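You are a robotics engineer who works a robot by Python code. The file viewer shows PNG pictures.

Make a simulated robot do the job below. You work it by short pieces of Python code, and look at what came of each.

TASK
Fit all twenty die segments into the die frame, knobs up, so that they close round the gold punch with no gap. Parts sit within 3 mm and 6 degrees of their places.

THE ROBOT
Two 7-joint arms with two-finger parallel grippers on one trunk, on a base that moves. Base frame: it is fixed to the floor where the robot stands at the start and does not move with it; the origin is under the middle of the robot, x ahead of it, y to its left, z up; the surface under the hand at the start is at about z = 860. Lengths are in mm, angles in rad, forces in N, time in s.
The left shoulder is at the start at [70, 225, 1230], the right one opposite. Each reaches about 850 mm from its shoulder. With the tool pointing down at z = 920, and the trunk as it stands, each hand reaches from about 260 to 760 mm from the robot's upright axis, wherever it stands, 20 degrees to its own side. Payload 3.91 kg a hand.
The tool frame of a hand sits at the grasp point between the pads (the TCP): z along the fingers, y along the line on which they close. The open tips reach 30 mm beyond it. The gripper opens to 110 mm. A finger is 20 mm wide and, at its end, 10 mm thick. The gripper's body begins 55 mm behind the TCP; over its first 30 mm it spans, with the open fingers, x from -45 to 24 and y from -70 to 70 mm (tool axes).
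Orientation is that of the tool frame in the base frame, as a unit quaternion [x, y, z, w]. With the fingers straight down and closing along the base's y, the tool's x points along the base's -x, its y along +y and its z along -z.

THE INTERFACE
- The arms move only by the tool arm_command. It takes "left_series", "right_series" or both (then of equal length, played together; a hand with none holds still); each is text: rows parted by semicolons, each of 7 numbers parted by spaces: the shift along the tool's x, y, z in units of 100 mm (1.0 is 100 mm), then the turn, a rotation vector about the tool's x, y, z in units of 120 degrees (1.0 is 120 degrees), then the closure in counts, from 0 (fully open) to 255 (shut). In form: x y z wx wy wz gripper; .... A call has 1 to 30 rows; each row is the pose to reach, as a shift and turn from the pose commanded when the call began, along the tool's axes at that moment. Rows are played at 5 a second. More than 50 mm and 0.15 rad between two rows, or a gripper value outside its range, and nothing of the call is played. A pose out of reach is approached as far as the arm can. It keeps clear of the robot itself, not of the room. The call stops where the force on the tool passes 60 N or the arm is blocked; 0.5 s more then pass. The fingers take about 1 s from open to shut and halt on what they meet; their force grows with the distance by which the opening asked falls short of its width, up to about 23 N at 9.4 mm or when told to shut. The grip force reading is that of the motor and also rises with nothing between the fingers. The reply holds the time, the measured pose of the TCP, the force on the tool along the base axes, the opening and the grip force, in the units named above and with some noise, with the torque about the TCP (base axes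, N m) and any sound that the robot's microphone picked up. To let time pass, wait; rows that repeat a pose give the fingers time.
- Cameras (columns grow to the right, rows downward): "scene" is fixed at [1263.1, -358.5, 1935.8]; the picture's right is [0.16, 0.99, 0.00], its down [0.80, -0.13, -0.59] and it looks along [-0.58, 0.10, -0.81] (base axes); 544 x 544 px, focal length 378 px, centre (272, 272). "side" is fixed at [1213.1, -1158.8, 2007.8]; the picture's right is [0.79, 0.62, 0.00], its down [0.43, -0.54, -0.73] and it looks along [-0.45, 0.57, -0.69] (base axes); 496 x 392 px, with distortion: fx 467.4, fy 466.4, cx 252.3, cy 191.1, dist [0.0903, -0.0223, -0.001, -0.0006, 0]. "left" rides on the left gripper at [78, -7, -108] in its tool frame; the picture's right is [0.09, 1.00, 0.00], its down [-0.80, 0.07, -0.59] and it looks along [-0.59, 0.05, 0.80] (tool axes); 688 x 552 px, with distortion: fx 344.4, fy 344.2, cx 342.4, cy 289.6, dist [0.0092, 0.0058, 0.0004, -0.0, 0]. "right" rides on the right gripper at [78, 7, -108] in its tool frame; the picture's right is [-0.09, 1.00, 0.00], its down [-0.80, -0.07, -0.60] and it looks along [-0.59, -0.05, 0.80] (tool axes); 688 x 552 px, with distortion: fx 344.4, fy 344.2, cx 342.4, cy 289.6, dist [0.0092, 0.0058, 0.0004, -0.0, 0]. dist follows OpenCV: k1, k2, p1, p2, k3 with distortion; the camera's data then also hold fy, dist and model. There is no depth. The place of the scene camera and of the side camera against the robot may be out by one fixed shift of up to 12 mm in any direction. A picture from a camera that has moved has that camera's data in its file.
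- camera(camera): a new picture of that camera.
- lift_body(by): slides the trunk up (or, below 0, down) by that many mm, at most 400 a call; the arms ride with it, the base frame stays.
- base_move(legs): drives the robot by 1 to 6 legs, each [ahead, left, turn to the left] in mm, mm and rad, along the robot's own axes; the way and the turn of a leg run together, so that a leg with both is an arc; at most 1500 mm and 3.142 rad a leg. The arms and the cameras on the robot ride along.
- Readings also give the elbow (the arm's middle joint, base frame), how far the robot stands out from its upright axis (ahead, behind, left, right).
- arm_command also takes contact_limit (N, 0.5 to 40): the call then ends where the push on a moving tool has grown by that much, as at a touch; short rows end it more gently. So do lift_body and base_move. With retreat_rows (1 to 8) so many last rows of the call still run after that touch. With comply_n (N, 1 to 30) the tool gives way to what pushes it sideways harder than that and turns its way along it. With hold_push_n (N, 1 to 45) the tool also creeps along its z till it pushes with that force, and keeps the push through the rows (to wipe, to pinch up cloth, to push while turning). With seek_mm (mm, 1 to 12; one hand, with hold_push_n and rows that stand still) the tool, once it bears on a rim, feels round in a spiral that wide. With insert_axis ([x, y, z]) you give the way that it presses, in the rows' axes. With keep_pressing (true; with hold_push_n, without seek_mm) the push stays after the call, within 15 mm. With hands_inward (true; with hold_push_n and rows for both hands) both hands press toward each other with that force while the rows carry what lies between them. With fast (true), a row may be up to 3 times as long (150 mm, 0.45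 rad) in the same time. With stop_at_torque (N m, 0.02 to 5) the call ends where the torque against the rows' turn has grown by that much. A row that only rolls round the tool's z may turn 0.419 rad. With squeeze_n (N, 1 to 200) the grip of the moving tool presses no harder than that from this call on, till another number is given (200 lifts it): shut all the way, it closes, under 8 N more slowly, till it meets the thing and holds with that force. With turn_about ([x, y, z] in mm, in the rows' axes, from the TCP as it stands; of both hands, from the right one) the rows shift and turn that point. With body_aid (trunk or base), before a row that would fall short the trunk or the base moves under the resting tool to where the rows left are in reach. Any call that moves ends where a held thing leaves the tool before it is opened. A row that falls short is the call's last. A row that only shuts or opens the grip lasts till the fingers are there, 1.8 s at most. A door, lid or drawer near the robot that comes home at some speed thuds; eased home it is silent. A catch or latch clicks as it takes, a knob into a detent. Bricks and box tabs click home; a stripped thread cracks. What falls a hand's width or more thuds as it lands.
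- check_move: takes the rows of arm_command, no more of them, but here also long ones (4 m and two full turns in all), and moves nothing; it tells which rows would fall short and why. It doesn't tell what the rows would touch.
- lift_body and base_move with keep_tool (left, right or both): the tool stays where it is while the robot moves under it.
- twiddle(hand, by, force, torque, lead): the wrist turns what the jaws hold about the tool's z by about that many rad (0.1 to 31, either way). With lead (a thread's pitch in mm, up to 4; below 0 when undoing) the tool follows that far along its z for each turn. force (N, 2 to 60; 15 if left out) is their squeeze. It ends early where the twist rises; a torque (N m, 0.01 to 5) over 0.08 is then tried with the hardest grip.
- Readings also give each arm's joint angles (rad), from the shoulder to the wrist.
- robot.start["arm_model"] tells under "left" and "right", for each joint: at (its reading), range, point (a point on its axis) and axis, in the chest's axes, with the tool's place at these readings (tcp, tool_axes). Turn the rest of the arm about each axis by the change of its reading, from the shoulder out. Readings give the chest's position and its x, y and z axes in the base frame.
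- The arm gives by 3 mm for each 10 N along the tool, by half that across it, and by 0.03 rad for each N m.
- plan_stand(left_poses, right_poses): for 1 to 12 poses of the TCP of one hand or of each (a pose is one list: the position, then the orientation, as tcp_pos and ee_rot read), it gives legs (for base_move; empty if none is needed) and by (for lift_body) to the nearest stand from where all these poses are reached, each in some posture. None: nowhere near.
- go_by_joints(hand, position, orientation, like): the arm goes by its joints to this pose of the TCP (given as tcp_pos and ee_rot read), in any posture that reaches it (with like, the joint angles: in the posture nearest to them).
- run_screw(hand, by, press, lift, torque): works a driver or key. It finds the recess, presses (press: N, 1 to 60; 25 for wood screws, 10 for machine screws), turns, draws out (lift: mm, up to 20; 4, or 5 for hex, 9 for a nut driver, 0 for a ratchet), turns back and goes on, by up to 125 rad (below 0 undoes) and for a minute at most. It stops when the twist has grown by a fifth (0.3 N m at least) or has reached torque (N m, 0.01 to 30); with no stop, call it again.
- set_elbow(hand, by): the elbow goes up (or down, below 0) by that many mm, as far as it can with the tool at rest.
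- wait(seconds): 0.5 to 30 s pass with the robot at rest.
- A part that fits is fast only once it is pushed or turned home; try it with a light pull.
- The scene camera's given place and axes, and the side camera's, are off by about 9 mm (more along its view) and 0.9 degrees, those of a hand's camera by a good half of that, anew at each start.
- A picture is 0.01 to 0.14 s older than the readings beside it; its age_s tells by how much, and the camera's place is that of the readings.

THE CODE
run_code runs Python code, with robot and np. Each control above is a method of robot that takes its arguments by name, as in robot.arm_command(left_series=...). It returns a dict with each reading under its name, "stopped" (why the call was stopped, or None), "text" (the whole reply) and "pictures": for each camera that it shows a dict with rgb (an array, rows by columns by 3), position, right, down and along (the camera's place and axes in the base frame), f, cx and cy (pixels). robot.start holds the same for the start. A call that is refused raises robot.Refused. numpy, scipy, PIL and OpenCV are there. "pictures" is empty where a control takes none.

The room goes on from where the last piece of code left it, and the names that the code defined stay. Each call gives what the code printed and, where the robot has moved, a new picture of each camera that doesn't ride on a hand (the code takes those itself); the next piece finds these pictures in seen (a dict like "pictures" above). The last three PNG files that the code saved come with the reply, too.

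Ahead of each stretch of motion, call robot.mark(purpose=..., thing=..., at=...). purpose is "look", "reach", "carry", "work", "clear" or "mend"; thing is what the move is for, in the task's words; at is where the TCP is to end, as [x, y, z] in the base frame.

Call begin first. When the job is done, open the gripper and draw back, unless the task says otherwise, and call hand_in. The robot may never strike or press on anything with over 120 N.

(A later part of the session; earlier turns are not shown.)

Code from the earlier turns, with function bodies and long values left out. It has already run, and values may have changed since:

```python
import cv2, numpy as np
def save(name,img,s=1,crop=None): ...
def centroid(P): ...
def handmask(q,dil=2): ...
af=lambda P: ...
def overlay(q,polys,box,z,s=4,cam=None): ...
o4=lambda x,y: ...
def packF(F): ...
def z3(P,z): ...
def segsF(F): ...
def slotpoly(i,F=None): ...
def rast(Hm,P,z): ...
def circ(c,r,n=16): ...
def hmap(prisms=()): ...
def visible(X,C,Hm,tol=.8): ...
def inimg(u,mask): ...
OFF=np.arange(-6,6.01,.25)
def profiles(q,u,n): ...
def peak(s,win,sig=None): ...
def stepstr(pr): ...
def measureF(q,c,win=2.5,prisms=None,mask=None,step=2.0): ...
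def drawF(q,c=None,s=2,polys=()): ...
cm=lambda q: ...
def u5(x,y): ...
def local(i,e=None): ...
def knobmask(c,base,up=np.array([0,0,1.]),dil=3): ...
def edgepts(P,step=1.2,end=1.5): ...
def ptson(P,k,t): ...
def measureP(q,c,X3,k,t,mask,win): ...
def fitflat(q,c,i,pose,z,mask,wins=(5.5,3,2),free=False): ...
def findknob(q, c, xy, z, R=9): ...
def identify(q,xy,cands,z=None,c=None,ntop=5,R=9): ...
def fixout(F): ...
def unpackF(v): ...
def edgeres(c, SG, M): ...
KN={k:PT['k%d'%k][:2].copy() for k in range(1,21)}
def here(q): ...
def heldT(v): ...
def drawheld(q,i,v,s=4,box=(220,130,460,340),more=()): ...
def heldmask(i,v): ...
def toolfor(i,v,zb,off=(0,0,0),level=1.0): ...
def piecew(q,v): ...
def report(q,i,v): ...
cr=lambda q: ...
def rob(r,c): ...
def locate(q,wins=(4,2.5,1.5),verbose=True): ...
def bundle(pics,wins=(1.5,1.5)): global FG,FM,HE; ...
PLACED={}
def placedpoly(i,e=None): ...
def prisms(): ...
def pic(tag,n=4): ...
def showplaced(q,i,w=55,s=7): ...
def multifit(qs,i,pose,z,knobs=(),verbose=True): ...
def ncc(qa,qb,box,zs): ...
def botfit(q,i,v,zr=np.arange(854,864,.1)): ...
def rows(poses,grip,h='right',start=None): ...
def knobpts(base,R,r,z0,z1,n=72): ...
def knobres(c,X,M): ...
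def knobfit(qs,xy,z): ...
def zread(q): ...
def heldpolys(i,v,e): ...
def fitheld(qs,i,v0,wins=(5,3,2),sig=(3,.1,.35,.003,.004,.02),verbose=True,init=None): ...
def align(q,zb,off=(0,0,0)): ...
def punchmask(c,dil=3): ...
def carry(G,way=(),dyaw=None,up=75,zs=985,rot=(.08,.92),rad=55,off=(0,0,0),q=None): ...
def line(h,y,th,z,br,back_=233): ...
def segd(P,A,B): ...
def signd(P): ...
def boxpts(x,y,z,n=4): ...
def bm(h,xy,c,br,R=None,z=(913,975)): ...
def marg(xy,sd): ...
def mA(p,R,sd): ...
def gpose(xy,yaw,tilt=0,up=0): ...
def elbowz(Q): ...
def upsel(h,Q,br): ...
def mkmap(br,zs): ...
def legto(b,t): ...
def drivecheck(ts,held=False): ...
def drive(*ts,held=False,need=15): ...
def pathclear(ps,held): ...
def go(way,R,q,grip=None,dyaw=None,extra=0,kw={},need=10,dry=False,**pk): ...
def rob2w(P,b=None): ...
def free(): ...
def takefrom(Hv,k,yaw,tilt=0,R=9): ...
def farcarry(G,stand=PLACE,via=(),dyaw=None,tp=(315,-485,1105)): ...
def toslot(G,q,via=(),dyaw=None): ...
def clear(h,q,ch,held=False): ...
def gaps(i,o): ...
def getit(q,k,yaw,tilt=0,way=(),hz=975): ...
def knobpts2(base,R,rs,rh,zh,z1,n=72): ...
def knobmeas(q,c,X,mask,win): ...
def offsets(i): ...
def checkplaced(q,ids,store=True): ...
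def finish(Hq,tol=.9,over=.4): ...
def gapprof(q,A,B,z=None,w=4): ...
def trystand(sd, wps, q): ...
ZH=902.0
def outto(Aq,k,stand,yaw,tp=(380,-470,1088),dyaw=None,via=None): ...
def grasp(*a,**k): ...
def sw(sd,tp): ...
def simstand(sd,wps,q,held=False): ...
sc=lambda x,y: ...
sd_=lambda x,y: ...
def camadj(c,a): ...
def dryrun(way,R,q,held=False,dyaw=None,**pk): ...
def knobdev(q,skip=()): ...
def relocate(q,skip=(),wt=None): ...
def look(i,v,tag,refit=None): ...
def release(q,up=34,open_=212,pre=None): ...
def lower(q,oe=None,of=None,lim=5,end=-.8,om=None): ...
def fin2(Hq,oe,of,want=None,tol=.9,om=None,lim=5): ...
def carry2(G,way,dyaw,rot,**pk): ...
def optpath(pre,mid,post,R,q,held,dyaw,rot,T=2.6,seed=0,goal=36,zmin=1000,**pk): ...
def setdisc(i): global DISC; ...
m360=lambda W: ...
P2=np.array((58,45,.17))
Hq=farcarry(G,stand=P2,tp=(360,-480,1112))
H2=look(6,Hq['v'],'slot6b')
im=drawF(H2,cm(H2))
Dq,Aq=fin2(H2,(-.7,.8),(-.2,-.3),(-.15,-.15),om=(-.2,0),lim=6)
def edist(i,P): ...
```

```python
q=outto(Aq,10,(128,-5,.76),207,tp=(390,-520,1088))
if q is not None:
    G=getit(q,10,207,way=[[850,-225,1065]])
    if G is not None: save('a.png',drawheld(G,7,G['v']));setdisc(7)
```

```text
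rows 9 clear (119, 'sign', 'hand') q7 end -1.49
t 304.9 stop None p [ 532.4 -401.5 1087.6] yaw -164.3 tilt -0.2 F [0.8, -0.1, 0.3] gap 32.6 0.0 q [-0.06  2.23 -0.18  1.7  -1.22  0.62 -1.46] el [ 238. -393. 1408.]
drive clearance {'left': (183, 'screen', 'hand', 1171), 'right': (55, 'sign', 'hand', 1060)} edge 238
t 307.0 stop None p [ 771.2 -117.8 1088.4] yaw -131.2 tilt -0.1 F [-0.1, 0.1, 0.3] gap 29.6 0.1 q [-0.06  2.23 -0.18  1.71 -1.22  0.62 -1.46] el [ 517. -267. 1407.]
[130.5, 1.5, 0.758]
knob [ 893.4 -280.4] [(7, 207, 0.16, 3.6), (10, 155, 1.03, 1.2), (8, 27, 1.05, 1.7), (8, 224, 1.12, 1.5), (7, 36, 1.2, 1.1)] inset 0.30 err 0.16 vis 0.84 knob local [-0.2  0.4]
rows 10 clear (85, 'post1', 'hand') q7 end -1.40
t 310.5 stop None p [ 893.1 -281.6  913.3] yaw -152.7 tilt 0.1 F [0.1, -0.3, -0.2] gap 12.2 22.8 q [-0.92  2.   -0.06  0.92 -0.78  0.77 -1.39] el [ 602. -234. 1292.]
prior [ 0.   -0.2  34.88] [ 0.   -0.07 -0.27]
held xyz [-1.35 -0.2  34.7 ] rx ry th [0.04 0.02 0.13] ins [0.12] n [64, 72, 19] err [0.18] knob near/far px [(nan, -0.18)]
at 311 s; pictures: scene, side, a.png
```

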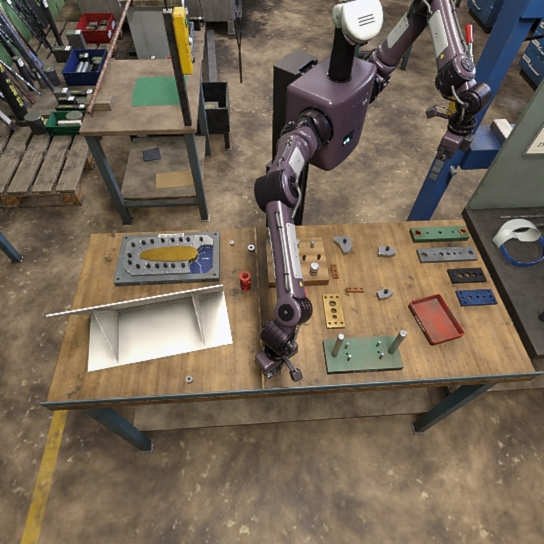

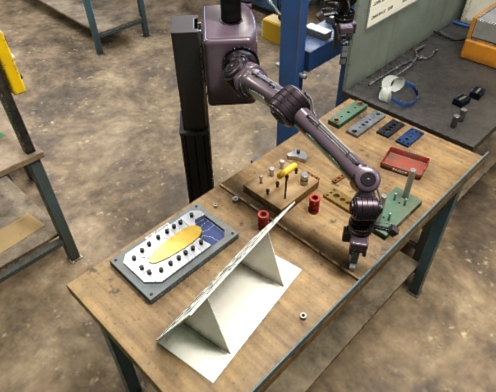

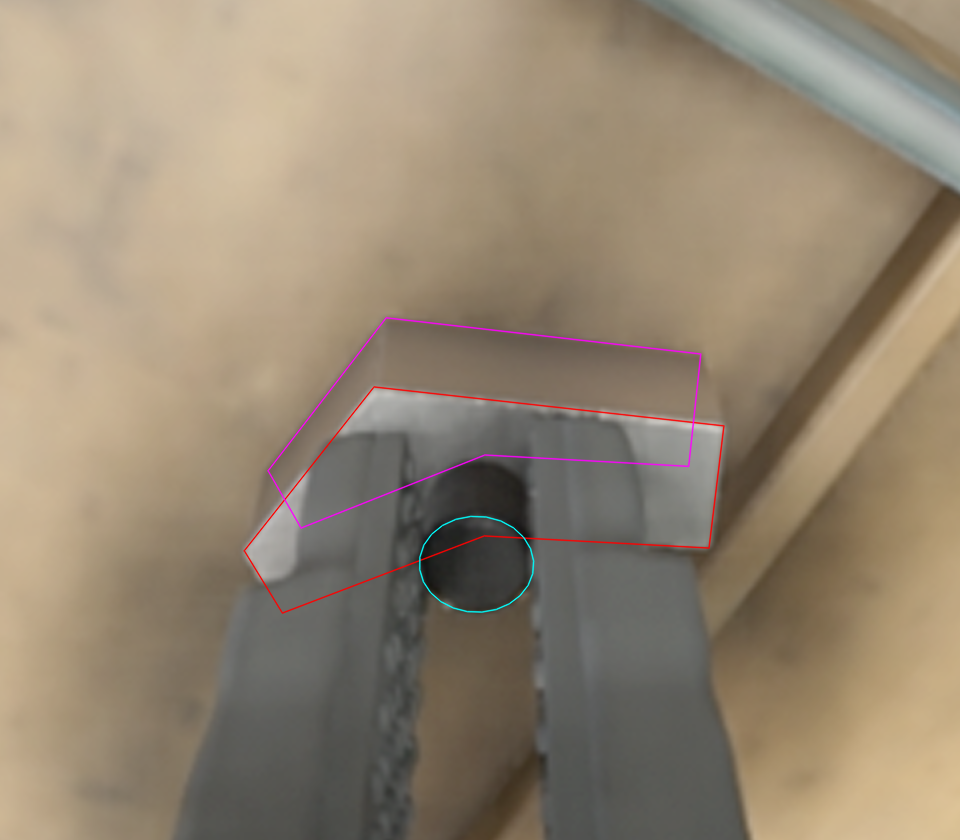

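```python
Hq=farcarry(G,stand=P2,dyaw=-207,tp=(365,-490,1112))
if Hq is not None: save('a.png',drawheld(Hq,7,Hq['v'])); checkplaced(Hq,[6,5],store=False);offsets(7)
```

```text
rows 13 clear (65, 'post1', 'held') q7 end 0.29
t 313.6 stop None p [ 732.2 -104.2 1113.6] yaw 129.1 tilt -0.2 F [-0.1, 0.0, -1.5] gap 12.2 23.5 q [ 0.09  2.28 -0.2   1.85 -1.26  0.65  0.36] el [ 489. -279. 1424.]
drive clearance {'left': (179, 'screen', 'hand', 1170), 'right': (32, 'T', 'held', 1060)} edge 237
t 316.0 stop None p [ 498.3 -381.4 1114.4] yaw 95.0 tilt -0.1 F [-1.1, 0.3, -2.2] gap 12.2 22.9 q [ 0.09  2.28 -0.2   1.85 -1.26  0.65  0.35] el [ 199. -390. 1424.]
[56.3, 44.0, 0.167]
rows 15 clear (125, 'T', 'held') q7 end 1.83
t 320.0 stop None p [ 422.2 -448.4  956.1] yaw -0.2 tilt 0.1 F [-0.4, 0.4, -1.8] gap 12.2 23.0 q [ 0.49  2.05 -0.92  1.94 -1.07  0.26  1.85] el [ 157. -441. 1348.]
frame d [-0.4  -0.25 -0.32] [-0.  -0.3 -0.6] sd [0.07 0.1  0.12] n [0, 8, 127, 22, 113] err 0.25
knobs {5: [0.28, -0.63], 6: [0.08, -0.54]} shift [-0.1   0.33]
held xyz [-1.39 -0.16 34.74] rx ry th [0.07 0.05 0.25] ins [0.13 0.37] n [64, 72, 19] err [0.19, 0.34] knob near/far px [(nan, -0.15), (nan, -0.08)]
held xyz [-1.5  -0.15 34.88] rx ry th [ 0.04 -0.03  0.32] ins [0.35] n [64, 43, 19] err [0.33] knob near/far px [(nan, -0.09)]
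off top [ 0.56 -0.45] bottom [ 0.51 -0.46] zb 899.96 rot [-0.03  0.16  0.02]
placed 6 knob [-0.03 -0.27] n 44 e 0.16 | outline [-0.01 -0.33] turn -0.67 err 0.39 vis 0.92 -> [-0.   -0.06]
placed 5 knob [ 0.19 -0.73] n 46 e 0.10 | outline [ 0.18 -1.11] turn 0.04 err 0.16 vis 0.79 -> [ 0.01 -0.44]
entry [0.38 0.52] -0.03 {6: 1.24, 'rim': 0.49, 'punch': 1.23}
final [-0.06  0.09] -0.0 {6: 0.91, 'rim': 0.96, 'punch': 0.96}
at 320 s; pictures: scene, side, a.png
```

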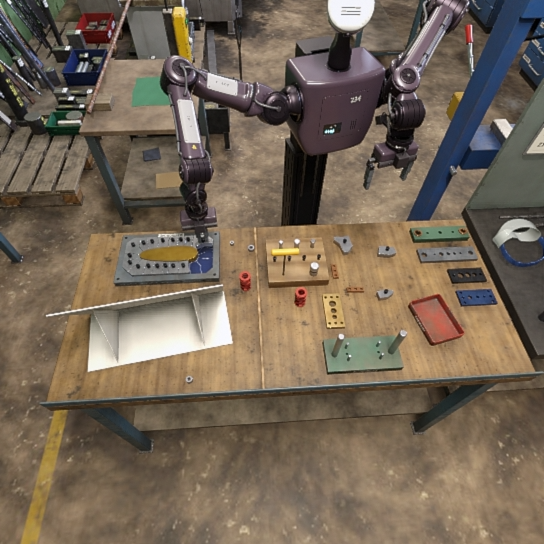

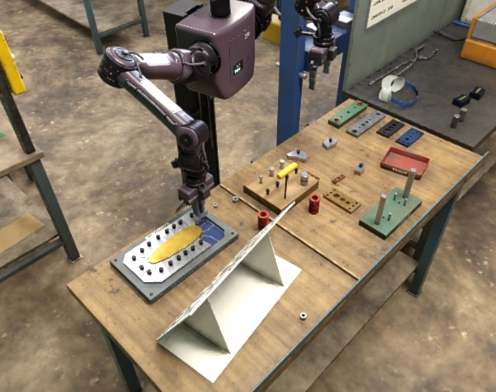

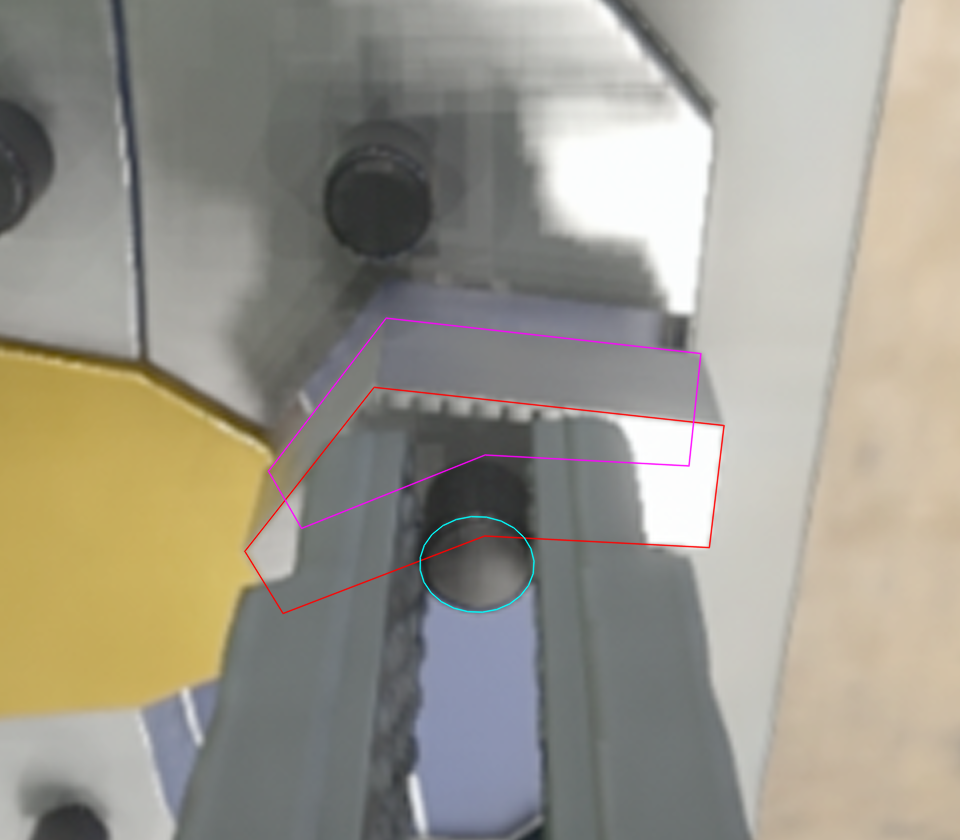

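```python
Dq,Aq=fin2(Hq,(1.0,.6),(-.5,-.1),(-.25,-.05),om=(.3,0),lim=6)
```

```text
t 322.7 stop None p [ 420.8 -448.6  924.8] yaw -0.2 tilt -0.2 F [2.2, -0.4, -1.1] gap 12.2 23.3 q [ 0.47  2.   -0.97  1.92 -1.01  0.21  1.85] el [ 166. -449. 1333.]
frame d [-0.11  0.25 -0.19] [ 0.7 -0.2 -1.2] sd [0.05 0.09 0.11] n [3, 0, 106, 23, 102] err 0.27
knobs {5: [0.58, 0.55]}
off top [0.51 0.27] bottom [0.5  0.26] zb 870.29 rot [-0.02  0.02  0.08]
if on the floor: off [0.13 0.31] dz -0.67 True
t 324.6 stop None p [ 420.5 -448.3  958.5] yaw -0.2 tilt -0.1 F [-0.2, 1.0, 0.2] gap 18.5 0.0 q [ 0.5   2.06 -0.92  1.95 -1.07  0.27  1.85] el [ 153. -444. 1348.]
frame d [-0.41 -0.29  1.19] [-0.1  1.   0.1] sd [0.07 0.09 0.11] n [19, 17, 128, 45, 105] err 0.18
knobs {5: [-0.02, -0.24]}
placed 7 knob [0.15 0.04] n 44 e 0.16 | outline [0.28 0.02] turn 0.05 err 0.21 vis 0.61 -> [0.16 0.22]
placed 6 knob [-0.29  0.18] n 45 e 0.10 | outline [-0.44  0.18] turn -0.31 err 0.27 vis 0.92 -> [-0.   -0.06]
seam 7 (0.29, 0.1, 0.41, 25, [0.98, -0.21]) (0.71, -0.09, 0.64, 23, [0.68, 0.73])
at 325 s; pictures: scene, side, a.png
```

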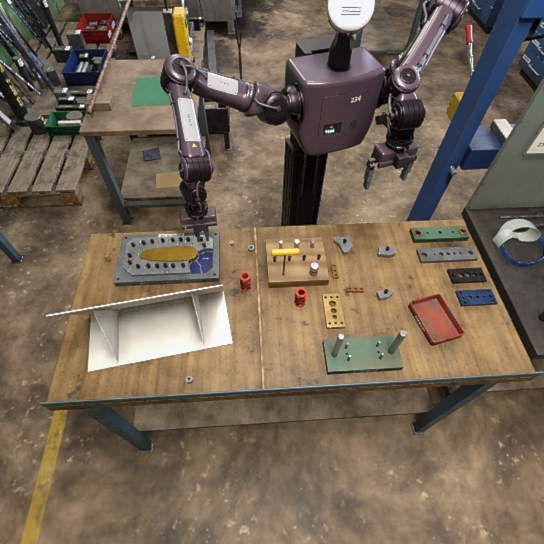

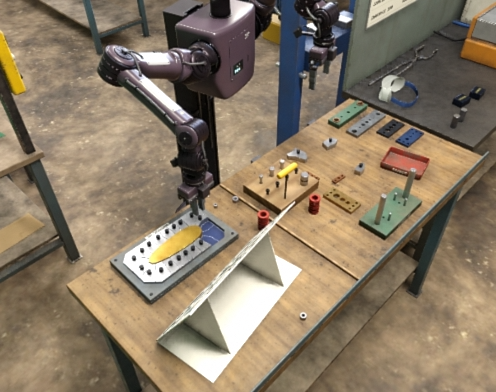

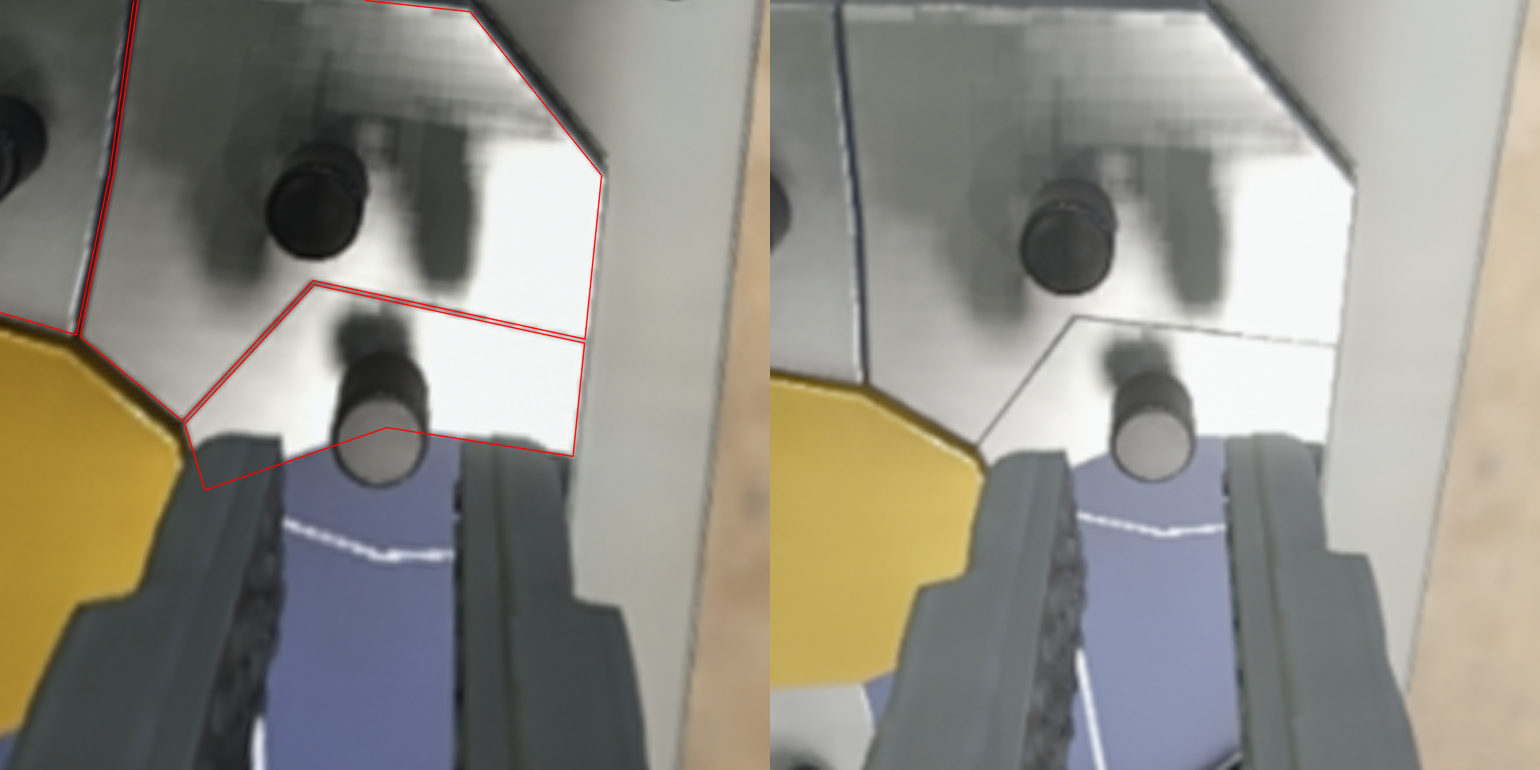

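```python
PLACED[6][:2]=(-.15,.05);PLACED[5][:2]=(.1,-.55)
q=outto(Aq,17,(60,45,.95),184,tp=(365,-480,1088),dyaw=184)
if q is not None:
    G=getit(q,17,184)
    if G is not None: save('a.png',drawheld(G,8,G['v']));setdisc(8)
```

```text
rows 15 clear (119, 'T', 'hand') q7 end 0.41
t 328.0 stop None p [ 494.  -370.4 1087.6] yaw 97.3 tilt -0.2 F [-0.3, 0.6, 0.3] gap 30.3 0.0 q [ 0.07  2.32 -0.27  1.94 -1.1   0.63  0.42] el [ 202. -384. 1430.]
drive clearance {'left': (98, 'screen', 'hand', 1170), 'right': (26, 'T', 'hand', 1059)} edge 312
t 330.3 stop None p [ 663.5   64.7 1088.9] yaw 142.3 tilt 0.2 F [0.1, 0.2, 0.7] gap 30.3 0.1 q [ 0.07  2.32 -0.27  1.94 -1.1   0.62  0.43] el [ 468. -155. 1436.]
[61.1, 46.4, 0.951]
knob [699.6 117.6] [(8, 187, 0.1, 4.5), (8, 18, 0.86, 2.2), (8, 355, 0.94, 2.4), (10, 251, 1.16, 0.9), (10, 132, 1.23, 1.2)] inset 0.50 err 0.10 vis 1.00 knob local [-0.2 -0.1]
rows 9 clear (86, 'post2', 'hand') q7 end -0.13
t 332.9 stop None p [698.2 116.6 913. ] yaw -176.3 tilt -0.1 F [0.9, 0.4, -0.3] gap 12.2 22.9 q [-0.66  2.25 -0.05  1.72 -0.69  0.41 -0.12] el [ 549.  -61. 1368.]
prior [ 0.   -0.2  33.91] [0.   0.11 3.26]
held xyz [-0.54 -0.23 33.72] rx ry th [0.01 0.2  4.2 ] ins [0.2] n [83, 57, 19] err [0.31] knob near/far px [(nan, -0.49)]
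at 333 s; pictures: scene, side, a.png
```

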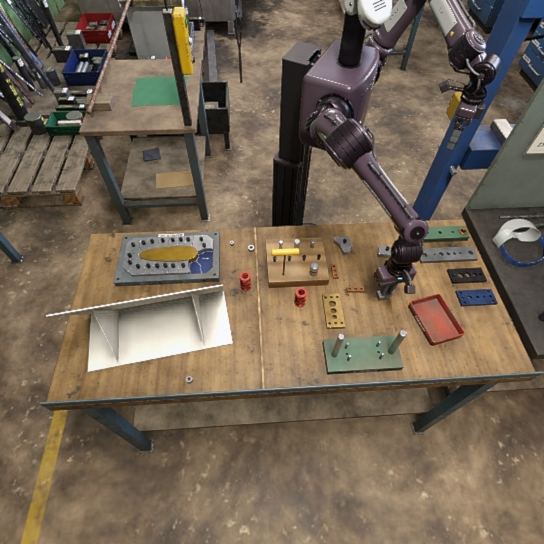

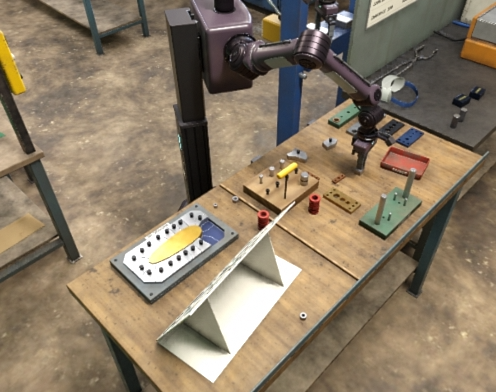

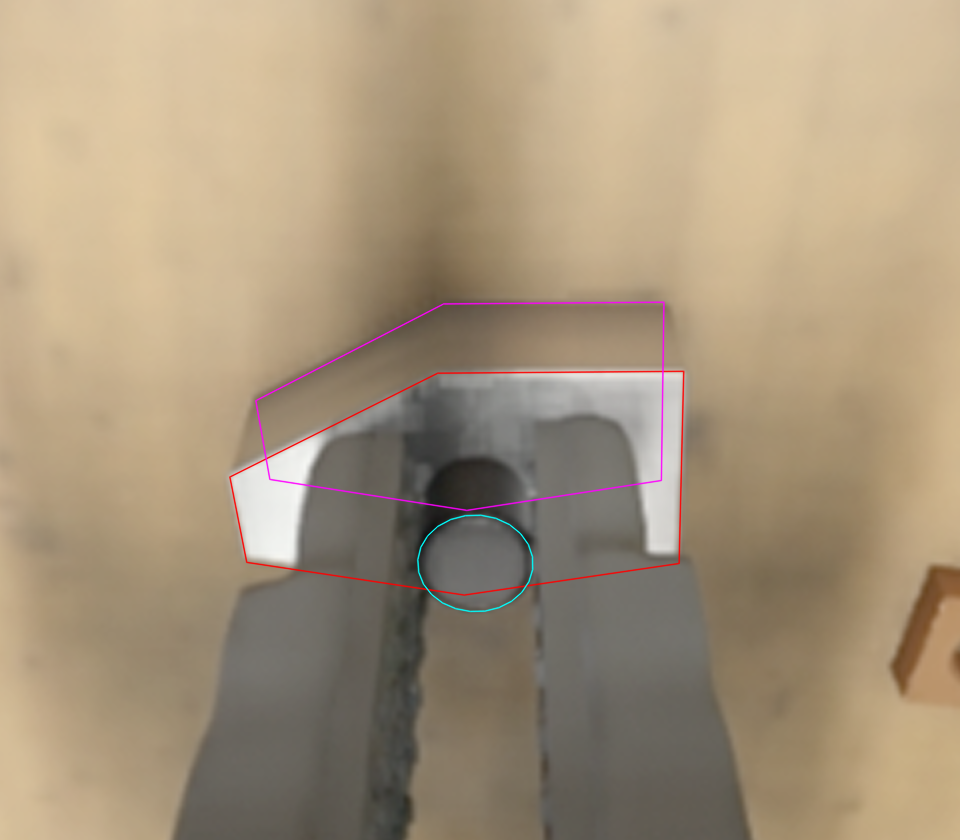

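```python
def toslot(G,q,via=(),dyaw=None):
    p,R=here(q);pt=toolfor(G['slot'],G['v'],ZH)[0];d=pt[:2]-p[:2];d/=np.linalg.norm(d)
    return carry(G,way=[np.r_[p[:2]+d*min(55,np.linalg.norm(pt[:2]-p[:2])*.5),p[2]-3]]+list(via),dyaw=dyaw,up=0,zs=1000,rot=(0,.88),rad=70,q=q,off=OFF)
OFF=(5.5,.5,0)
Hq=farcarry(G,stand=P2,dyaw=-188,tp=(365,-490,1112));OFF=(0,0,0)
if Hq is not None: save('a.png',drawheld(Hq,8,Hq['v'])); checkplaced(Hq,[7,6],store=False);offsets(8)
```

```text
rows 11 clear (90, 'post2', 'hand') q7 end 0.72
t 335.5 stop None p [ 672.    56.4 1112.2] yaw 119.3 tilt -0.0 F [1.2, 0.0, -1.8] gap 12.1 23.5 q [ 0.1   2.27 -0.22  1.87 -1.25  0.64  0.73] el [ 471. -166. 1424.]
drive clearance {'left': (96, 'screen', 'hand', 1170), 'right': (24, 'T', 'held', 1057)} edge 311
t 338.1 stop None p [ 501.7 -377.5 1111.9] yaw 74.8 tilt 0.0 F [-0.6, -0.2, -2.6] gap 12.1 23.3 q [ 0.1   2.27 -0.22  1.87 -1.25  0.64  0.72] el [ 202. -396. 1421.]
[60.0, 48.0, 0.17]
rows 13 clear (120, 'sign', 'held') q7 end 1.92
t 341.1 stop None p [ 449.6 -445.9  953.7] yaw -4.0 tilt -0.1 F [-0.1, 0.2, -2.4] gap 12.1 23.0 q [ 0.4   1.99 -0.81  1.87 -1.1   0.26  1.93] el [ 183. -446. 1338.]
Traceback (most recent call last):
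  File "code98", line 15, in look
    Hq=pic(tag);Hq['held']=heldmask(i,v);Hq['slot']=i;locate(Hq);relocate(Hq,skip=((i-1)%20,(i+1)%20) if tag.startswith('down') else ())
                                                      ~~~~~~^^^^
  File "code29", line 6, in locate
    M=measureF(q,camof(q,d=d),win)
  File "code19", line 59, in measureF
    ids,ts,u,n=ids[ok],ts[ok],u[ok],n[ok];pr=profiles(q,u,n);kd=KIND[ids]
                                             ~~~~~~~~^^^^^^^
  File "code19", line 42, in profiles
    uv=u[:,None]+OFF[None,:,None]*n[:,None];im=q['rgb'].astype(np.float32);return np.stack([samp(im[...,c],uv) for c in range(3)],-1)
                 ~~~^^^^^^^^^^^^^
TypeError: tuple indices must be integers or slices, not tuple
at 341 s; pictures: scene, side
```

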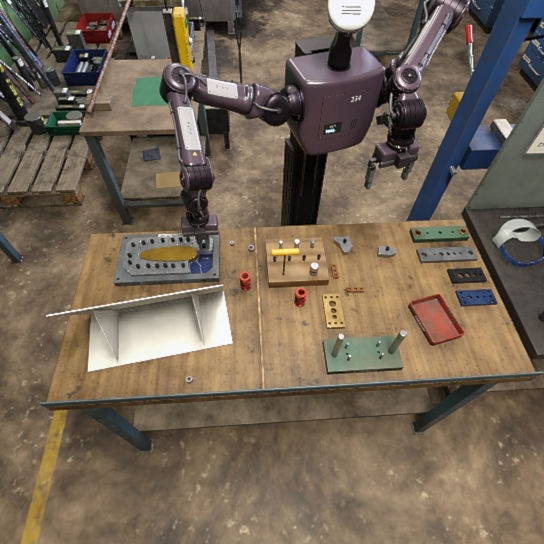

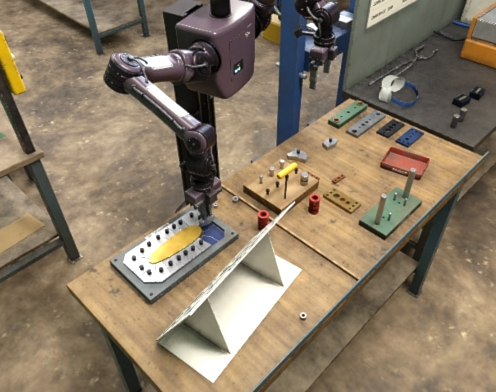

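```python
OFF=np.arange(-6,6.01,.25)
def toslot(G,q,via=(),dyaw=None):
    p,R=here(q);pt=toolfor(G['slot'],G['v'],ZH)[0];d=pt[:2]-p[:2];d/=np.linalg.norm(d)
    return carry(G,way=[np.r_[p[:2]+d*min(55,np.linalg.norm(pt[:2]-p[:2])*.5),p[2]-3]]+list(via),dyaw=dyaw,up=0,zs=1000,rot=(0,.88),rad=70,q=q)
Hq=look(8,G['v'],'slot8',refit=G);save('a.png',drawheld(Hq,8,Hq['v'])); checkplaced(Hq,[7,6],store=False);offsets(8)
```

```text
frame d [1.32 0.11 1.05] [ 0.9  0.8 -0.7] sd [0.1  0.09 0.17] n [1, 6, 130, 7, 110] err 0.25
knobs {5: [0.05, 0.2], 6: [0.15, 0.4], 7: [-0.69, -0.12]} shift [-0.03 -0.13]
held xyz [-0.43 -0.2  33.71] rx ry th [0.05 0.24 4.1 ] ins [0.27 0.28] n [84, 57, 19] err [0.25, 0.41] knob near/far px [(nan, -0.65), (nan, -0.1)]
held xyz [-0.47 -0.18 33.83] rx ry th [0.04 0.17 3.9 ] ins [0.3] n [78, 58, 19] err [0.4] knob near/far px [(nan, -0.2)]
off top [5.94 0.3 ] bottom [5.79 0.37] zb 900.41 rot [0.21 0.43 0.03]
placed 7 knob [-0.56 -0.04] n 33 e 0.19 | outline [-0.57 -0.19] turn -0.20 err 0.24 vis 0.85 -> [0.16 0.22]
placed 6 knob [-0.03  0.32] n 44 e 0.16 | outline [-0.29  0.3 ] turn -0.31 err 0.29 vis 0.92 -> [-0.15  0.05]
entry [0.7  0.54] 0.02 {7: 1.49, 'rim': 0.44, 'punch': 1.45}
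final [0.09 0.14] 0.05 {7: 0.89, 'rim': 0.89, 'punch': 1.0}
at 341 s; pictures: a.png
```

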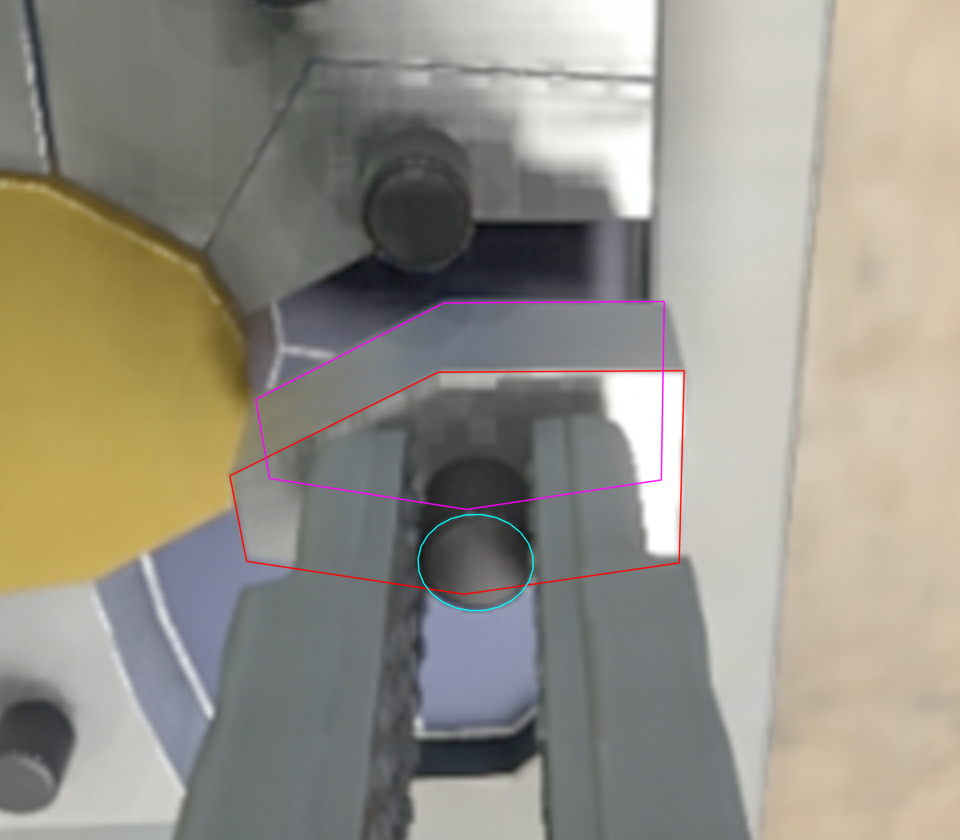

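```python
PLACED[7][:2]=(-.3,.05)
Dq,Aq=fin2(Hq,(1.3,.7),(-.8,0),(-.3,0),om=(.3,0),lim=6)
```

```text
t 343.6 stop None p [ 442.4 -445.8  925.3] yaw -4.4 tilt -0.7 F [0.8, -0.5, -0.6] gap 12.1 23.2 q [ 0.4   1.96 -0.89  1.88 -1.01  0.21  1.94] el [ 184. -450. 1334.]
frame d [0.39 0.72 0.14] [ 0.3  0.4 -0.2] sd [0.11 0.08 0.16] n [0, 7, 102, 7, 53] err 0.17
knobs {5: [-0.21, -1.4], 6: [-0.18, -1.04]} shift [0.11 0.7 ]
off top [-0.65 -0.5 ] bottom [-0.52 -0.56] zb 870.96 rot [-0.18 -0.38 -0.2 ]
if on the floor: off [-0.65 -0.5 ] dz 0.00 True
t 345.5 stop None p [ 443.  -444.5  958. ] yaw -4.4 tilt -0.6 F [0.7, 0.1, 0.2] gap 18.2 0.1 q [ 0.43  2.02 -0.84  1.9  -1.07  0.26  1.94] el [ 175. -441. 1345.]
frame d [-0.15  0.02 -0.26] [0.3 1.7 0.2] sd [0.11 0.08 0.16] n [7, 13, 138, 14, 116] err 0.23
knobs {5: [0.08, 0.0], 6: [0.09, 0.32]} shift [-0.05 -0.09]
placed 8 knob [-0.22  0.02] n 46 e 0.16 | outline [-0.13 -0.  ] turn -0.55 err 0.28 vis 0.48 -> [-0.5  -0.33]
placed 7 knob [-0.14 -0.03] n 32 e 0.11 | outline [-0.26  0.13] turn 1.11 err 0.35 vis 0.85 -> [-0.3   0.05]
seam 8 (0.32, -0.62, 0.54, 21, [0.99, -0.15]) (0.76, -0.65, 0.67, 18, [0.95, 0.33])
at 345 s; pictures: scene, side, a.png
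```

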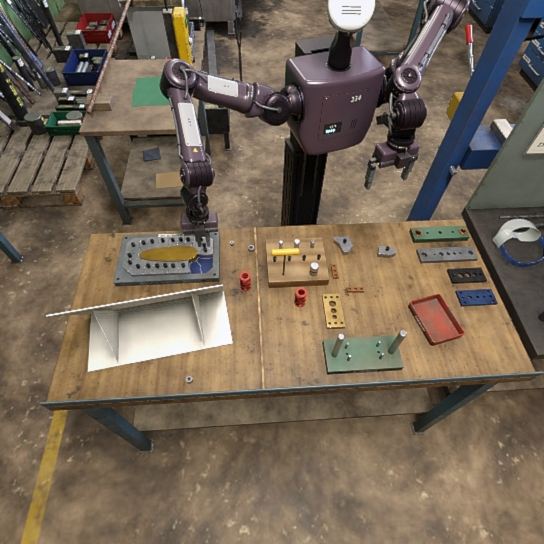

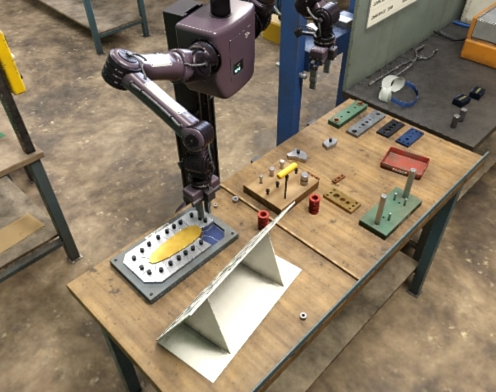

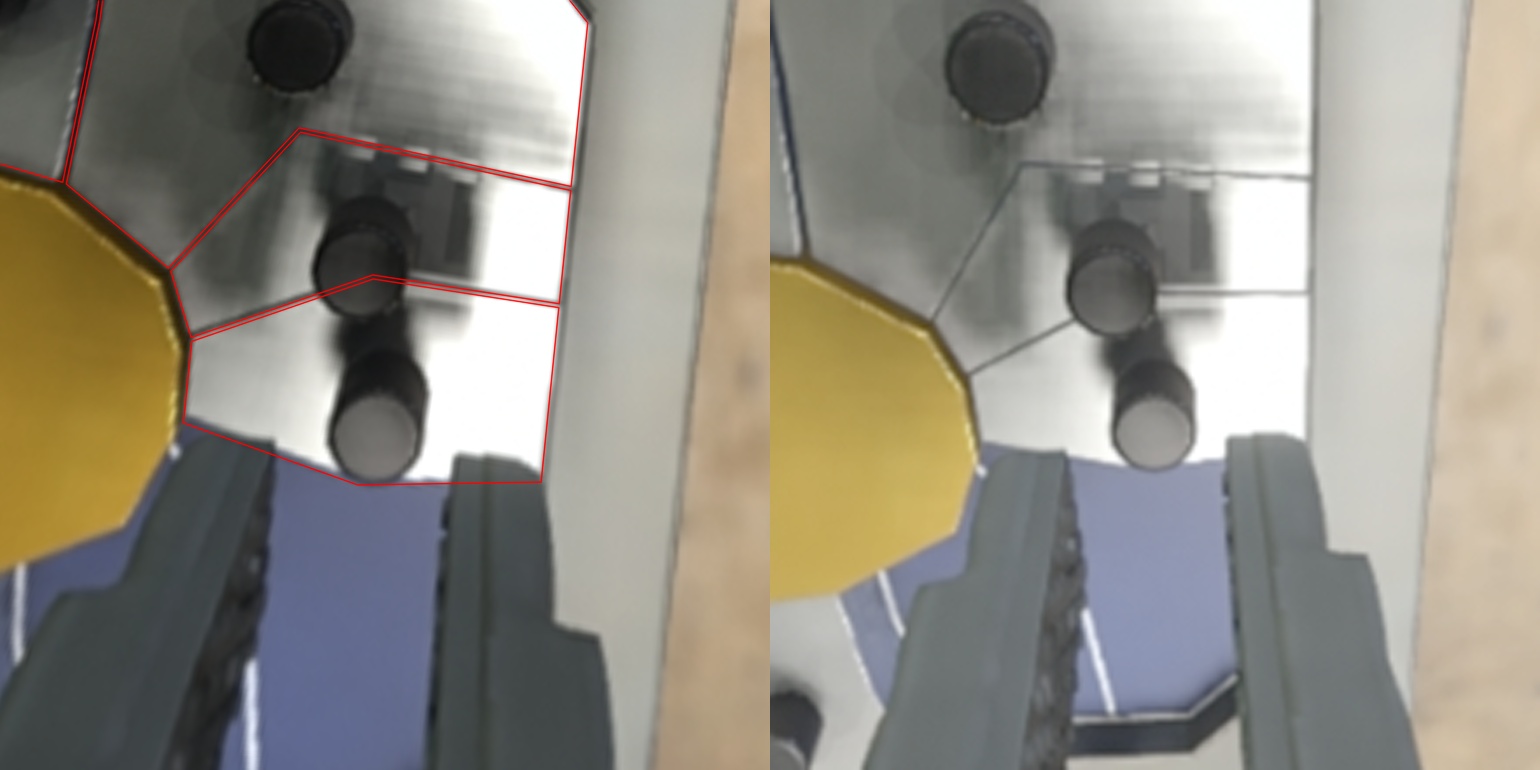

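```python
PLACED[8][:2]=(-.4,-.05)
sd=np.array((20,25,1.12));W=[sw(sd,(340,-460,1088))+[-4+54+45],(*KN[14],990,118),(*KN[14],913,118)]
t=trystand(sd,W,Aq);print(np.round(W[0]),t[:60],simstand(sd,W,Aq))
if t=='ok':
    q=outto(Aq,14,sd,118,tp=(340,-460,1088))
    if q is not None:
        G=getit(q,14,118)
        if G is not None: save('a.png',drawheld(G,10,G['v']));setdisc(10)
```

```text
[ 582.  131. 1088.   95.] ok ([((226, 'T', 'hand'), 0), ((182, 'pins', 'hand'), 0)], array([-0.47,  1.99,  0.04,  2.09, -0.99,  0.11,  1.29]))
rows 8 clear (134, 'T', 'hand') q7 end 1.38
t 347.9 stop None p [ 471.8 -347.4 1088. ] yaw 43.4 tilt -0.3 F [-0.4, -0.5, 0.0] gap 33.3 0.0 q [ 0.22  2.25 -0.29  2.06 -1.21  0.56  1.4 ] el [ 183. -403. 1416.]
drive clearance {'left': (122, 'screen', 'hand', 1171), 'right': (27, 'T', 'hand', 1060)} edge 312
t 350.8 stop None p [ 577.5  128.5 1087. ] yaw 97.7 tilt -0.3 F [-0.8, -0.3, 0.4] gap 30.3 0.2 q [ 0.22  2.25 -0.29  2.06 -1.21  0.56  1.4 ] el [ 453. -138. 1415.]
[15.9, 25.0, 1.124]
knob [530.9 183.8] [(10, 252, 0.14, 3.3), (10, 73, 0.7, 2.1), (9, 81, 1.11, 0.9), (9, 59, 1.13, 0.8), (9, 55, 1.19, 0.9)] inset 0.39 err 0.12 vis 0.78 knob local [-0.2  0. ]
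rows 8 clear (183, 'pins', 'hand') q7 end 1.32
t 353.5 stop None p [530.  180.8 913.1] yaw 118.2 tilt 0.0 F [0.6, 0.5, -1.2] gap 12.3 23.0 q [-0.48  2.08 -0.    2.08 -0.9   0.15  1.31] el [ 525.  -55. 1351.]
prior [ 0.   -0.2  34.58] [  0.    -0.05 133.64]
held xyz [-1.12 -0.09 34.74] rx ry th [  0.02  -0.1  132.94] ins [0.35] n [114, 65, 19] err [0.22] knob near/far px [(nan, 0.17)]
at 354 s; pictures: scene, side, a.png
```

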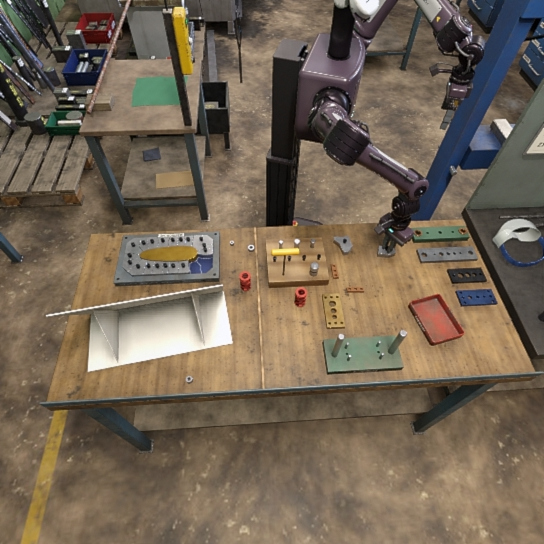

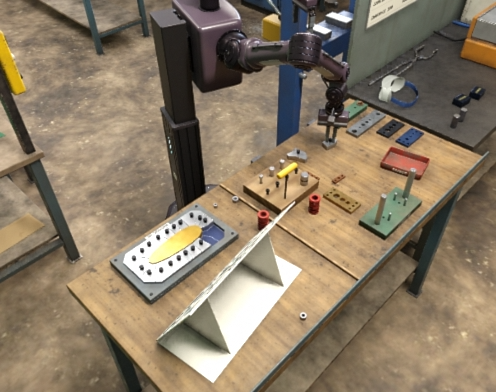

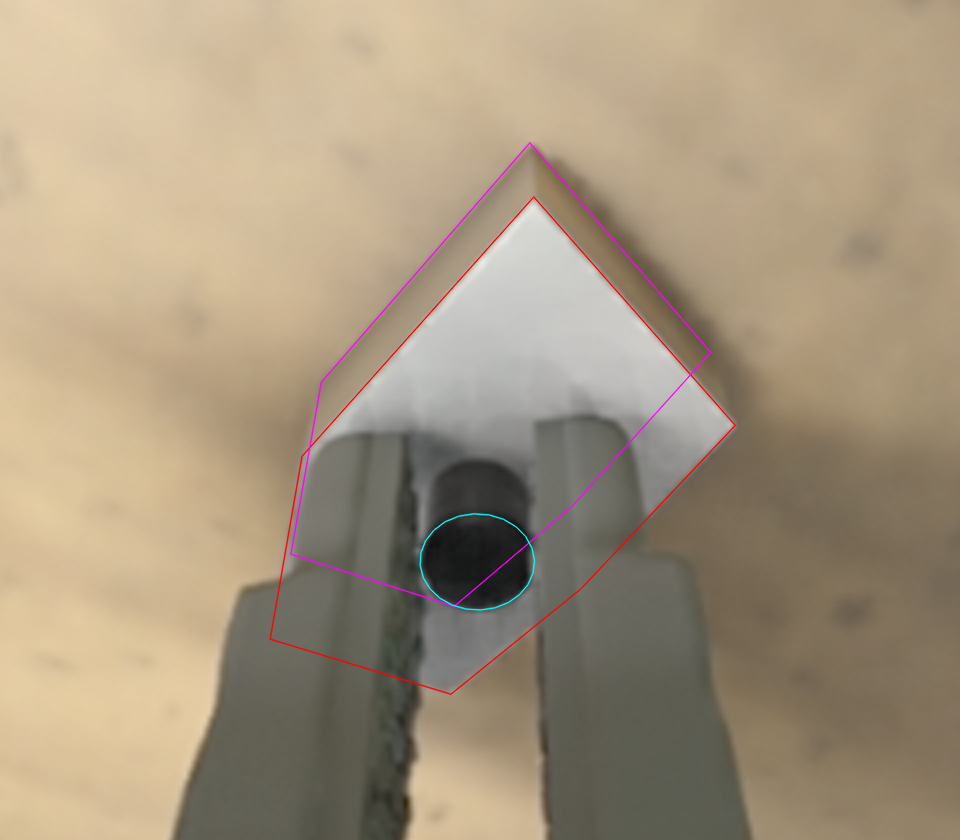

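```python
P3=np.array((25,25,.24))
Hq=farcarry(G,stand=P3,tp=(355,-480,1112))
if Hq is not None: save('a.png',drawheld(Hq,10,Hq['v'])); checkplaced(Hq,[11,12,8,7],store=False);offsets(10)
```

```text
rows 12 clear (188, 'pins', 'hand') q7 end -0.20
t 357.1 stop None p [ 601.4  136.8 1114.1] yaw -170.1 tilt -0.2 F [0.0, 1.2, -3.3] gap 12.2 23.4 q [ 0.12  2.34 -0.25  1.94 -1.17  0.67 -0.26] el [ 442. -116. 1435.]
drive clearance {'left': (136, 'screen', 'hand', 1170), 'right': (27, 'T', 'held', 1060)} edge 344
t 360.0 stop None p [ 490.8 -352.  1113.9] yaw 140.0 tilt -0.1 F [0.4, -0.8, -3.5] gap 12.2 22.7 q [ 0.12  2.34 -0.25  1.94 -1.17  0.67 -0.26] el [ 196. -393. 1438.]
[24.4, 19.9, 0.248]
rows 14 clear (74, 'sign', 'held') q7 end -1.90
t 363.2 stop None p [ 499.2 -488.2  955.9] yaw -133.1 tilt -0.1 F [0.6, 0.6, -3.0] gap 12.2 23.0 q [-0.21  2.2  -0.61  1.65 -0.67  0.55 -1.93] el [ 256. -410. 1393.]
frame d [ 0.34  0.05 -0.65] [ 0.2  0.6 -0.1] sd [0.07 0.08 0.16] n [25, 24, 13, 36, 180] err 0.31
knobs {}
held xyz [-1.03 -0.15 34.65] rx ry th [  0.    -0.05 132.95] ins [0.36 0.28] n [117, 63, 19] err [0.31, 0.18] knob near/far px [(nan, 0.11), (nan, -0.01)]
held xyz [-0.93 -0.2  34.54] rx ry th [ -0.    -0.03 133.01] ins [0.3] n [118, 86, 19] err [0.13] knob near/far px [(nan, 0.02)]
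off top [ 0.89 -1.73] bottom [ 0.86 -1.71] zb 901.23 rot [ 0.07  0.1  -0.12]
placed 8 knob [-1.39 -0.32] n 26 e 0.16 | outline [-1.36 -0.35] turn -1.17 err 0.28 vis 0.82 -> [-0.4  -0.05]
placed 7 knob [-0.89 -0.52] n 47 e 0.13 | outline [-1.23 -0.31] turn 0.51 err 0.31 vis 0.72 -> [-0.3   0.05]
entry [0.9  0.56] -0.09 {'rim': 0.18, 11: 2.19, 'punch': 1.88}
final [ 0.13 -0.14] 0.0 {'rim': 0.91, 11: 1.61, 'punch': 0.92}
at 363 s; pictures: scene, side, a.png
```

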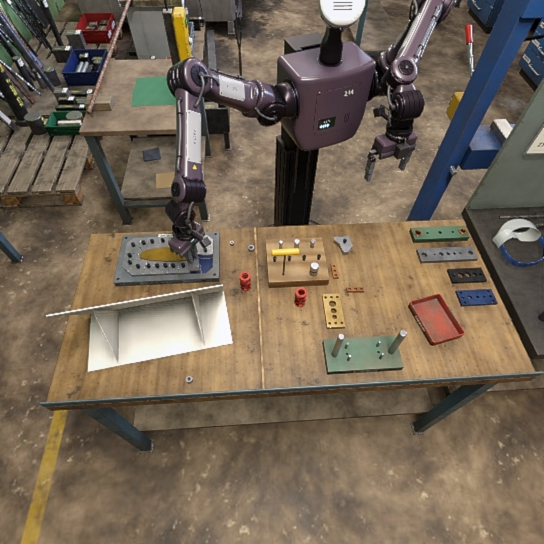

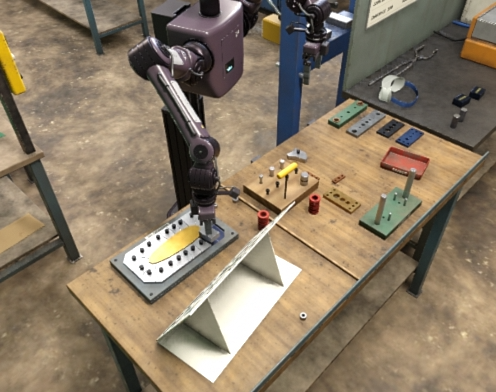

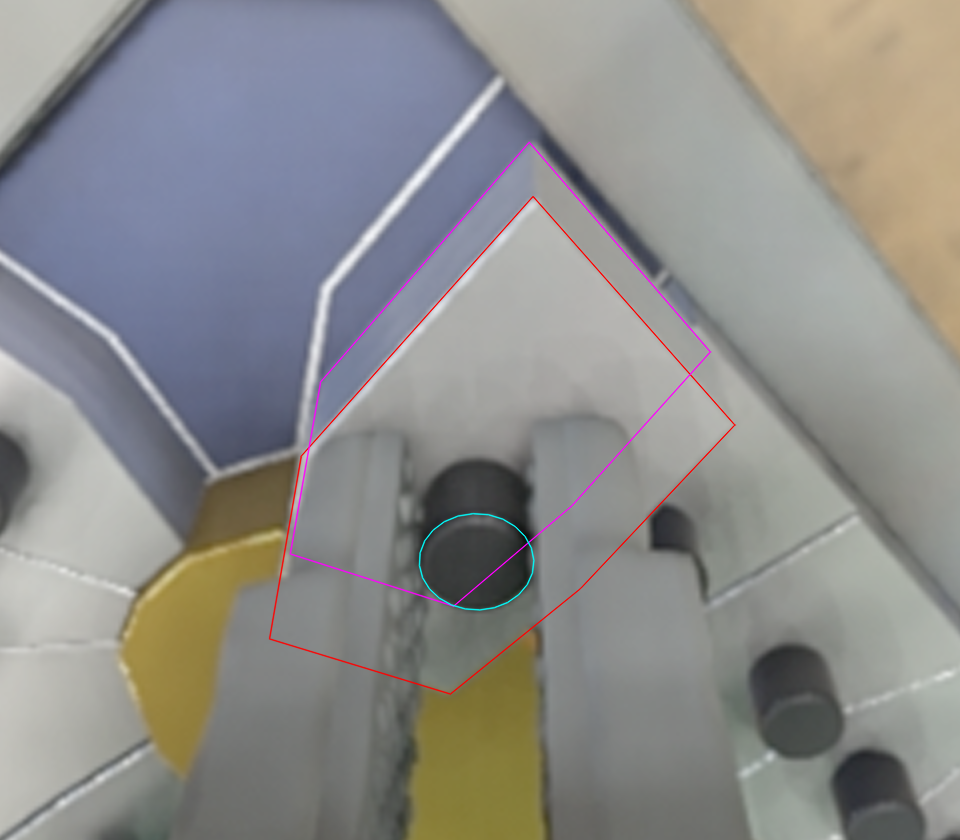

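```python
Dq,Aq=fin2(Hq,(.7,.3),(-.1,-.8),(0,-.5),om=(0,-.3),lim=6)
```

```text
t 365.8 stop None p [ 498.1 -488.3  926.6] yaw -132.8 tilt 0.0 F [0.2, -0.4, -1.2] gap 12.3 22.9 q [-0.27  2.14 -0.58  1.63 -0.65  0.49 -1.93] el [ 267. -419. 1374.]
frame d [ 0.13 -0.24 -0.74] [-0.  -0.2  0.2] sd [0.05 0.05 0.15] n [4, 26, 17, 38, 149] err 0.27
knobs {7: [-0.71, -0.77]}
off top [-0.29 -0.66] bottom [-0.28 -0.64] zb 870.96 rot [ 0.06 -0.03  0.2 ]
if on the floor: off [-0.29 -0.66] dz -0.00 True
t 367.5 stop None p [ 497.2 -487.7  958.7] yaw -132.8 tilt -0.1 F [-0.1, 0.0, 0.4] gap 18.2 0.1 q [-0.2   2.2  -0.61  1.66 -0.67  0.55 -1.93] el [ 259. -409. 1393.]
frame d [ 0.13 -0.32 -0.04] [ 0.1  0.3 -0.5] sd [0.07 0.08 0.16] n [0, 24, 22, 33, 183] err 0.27
knobs {7: [-0.73, -0.64]}
placed 10 knob [-0.3  -0.64] n 44 e 0.15 | outline [-0.19 -0.42] turn 0.07 err 0.18 vis 0.71 -> [-0.28 -0.61]
seam 11 (1.12, 0.5, 0.83, 12, [0.09, -1.0]) (1.2, 0.67, 0.83, 18, [-0.04, -1.0])
at 368 s; pictures: scene, side, a.png
```

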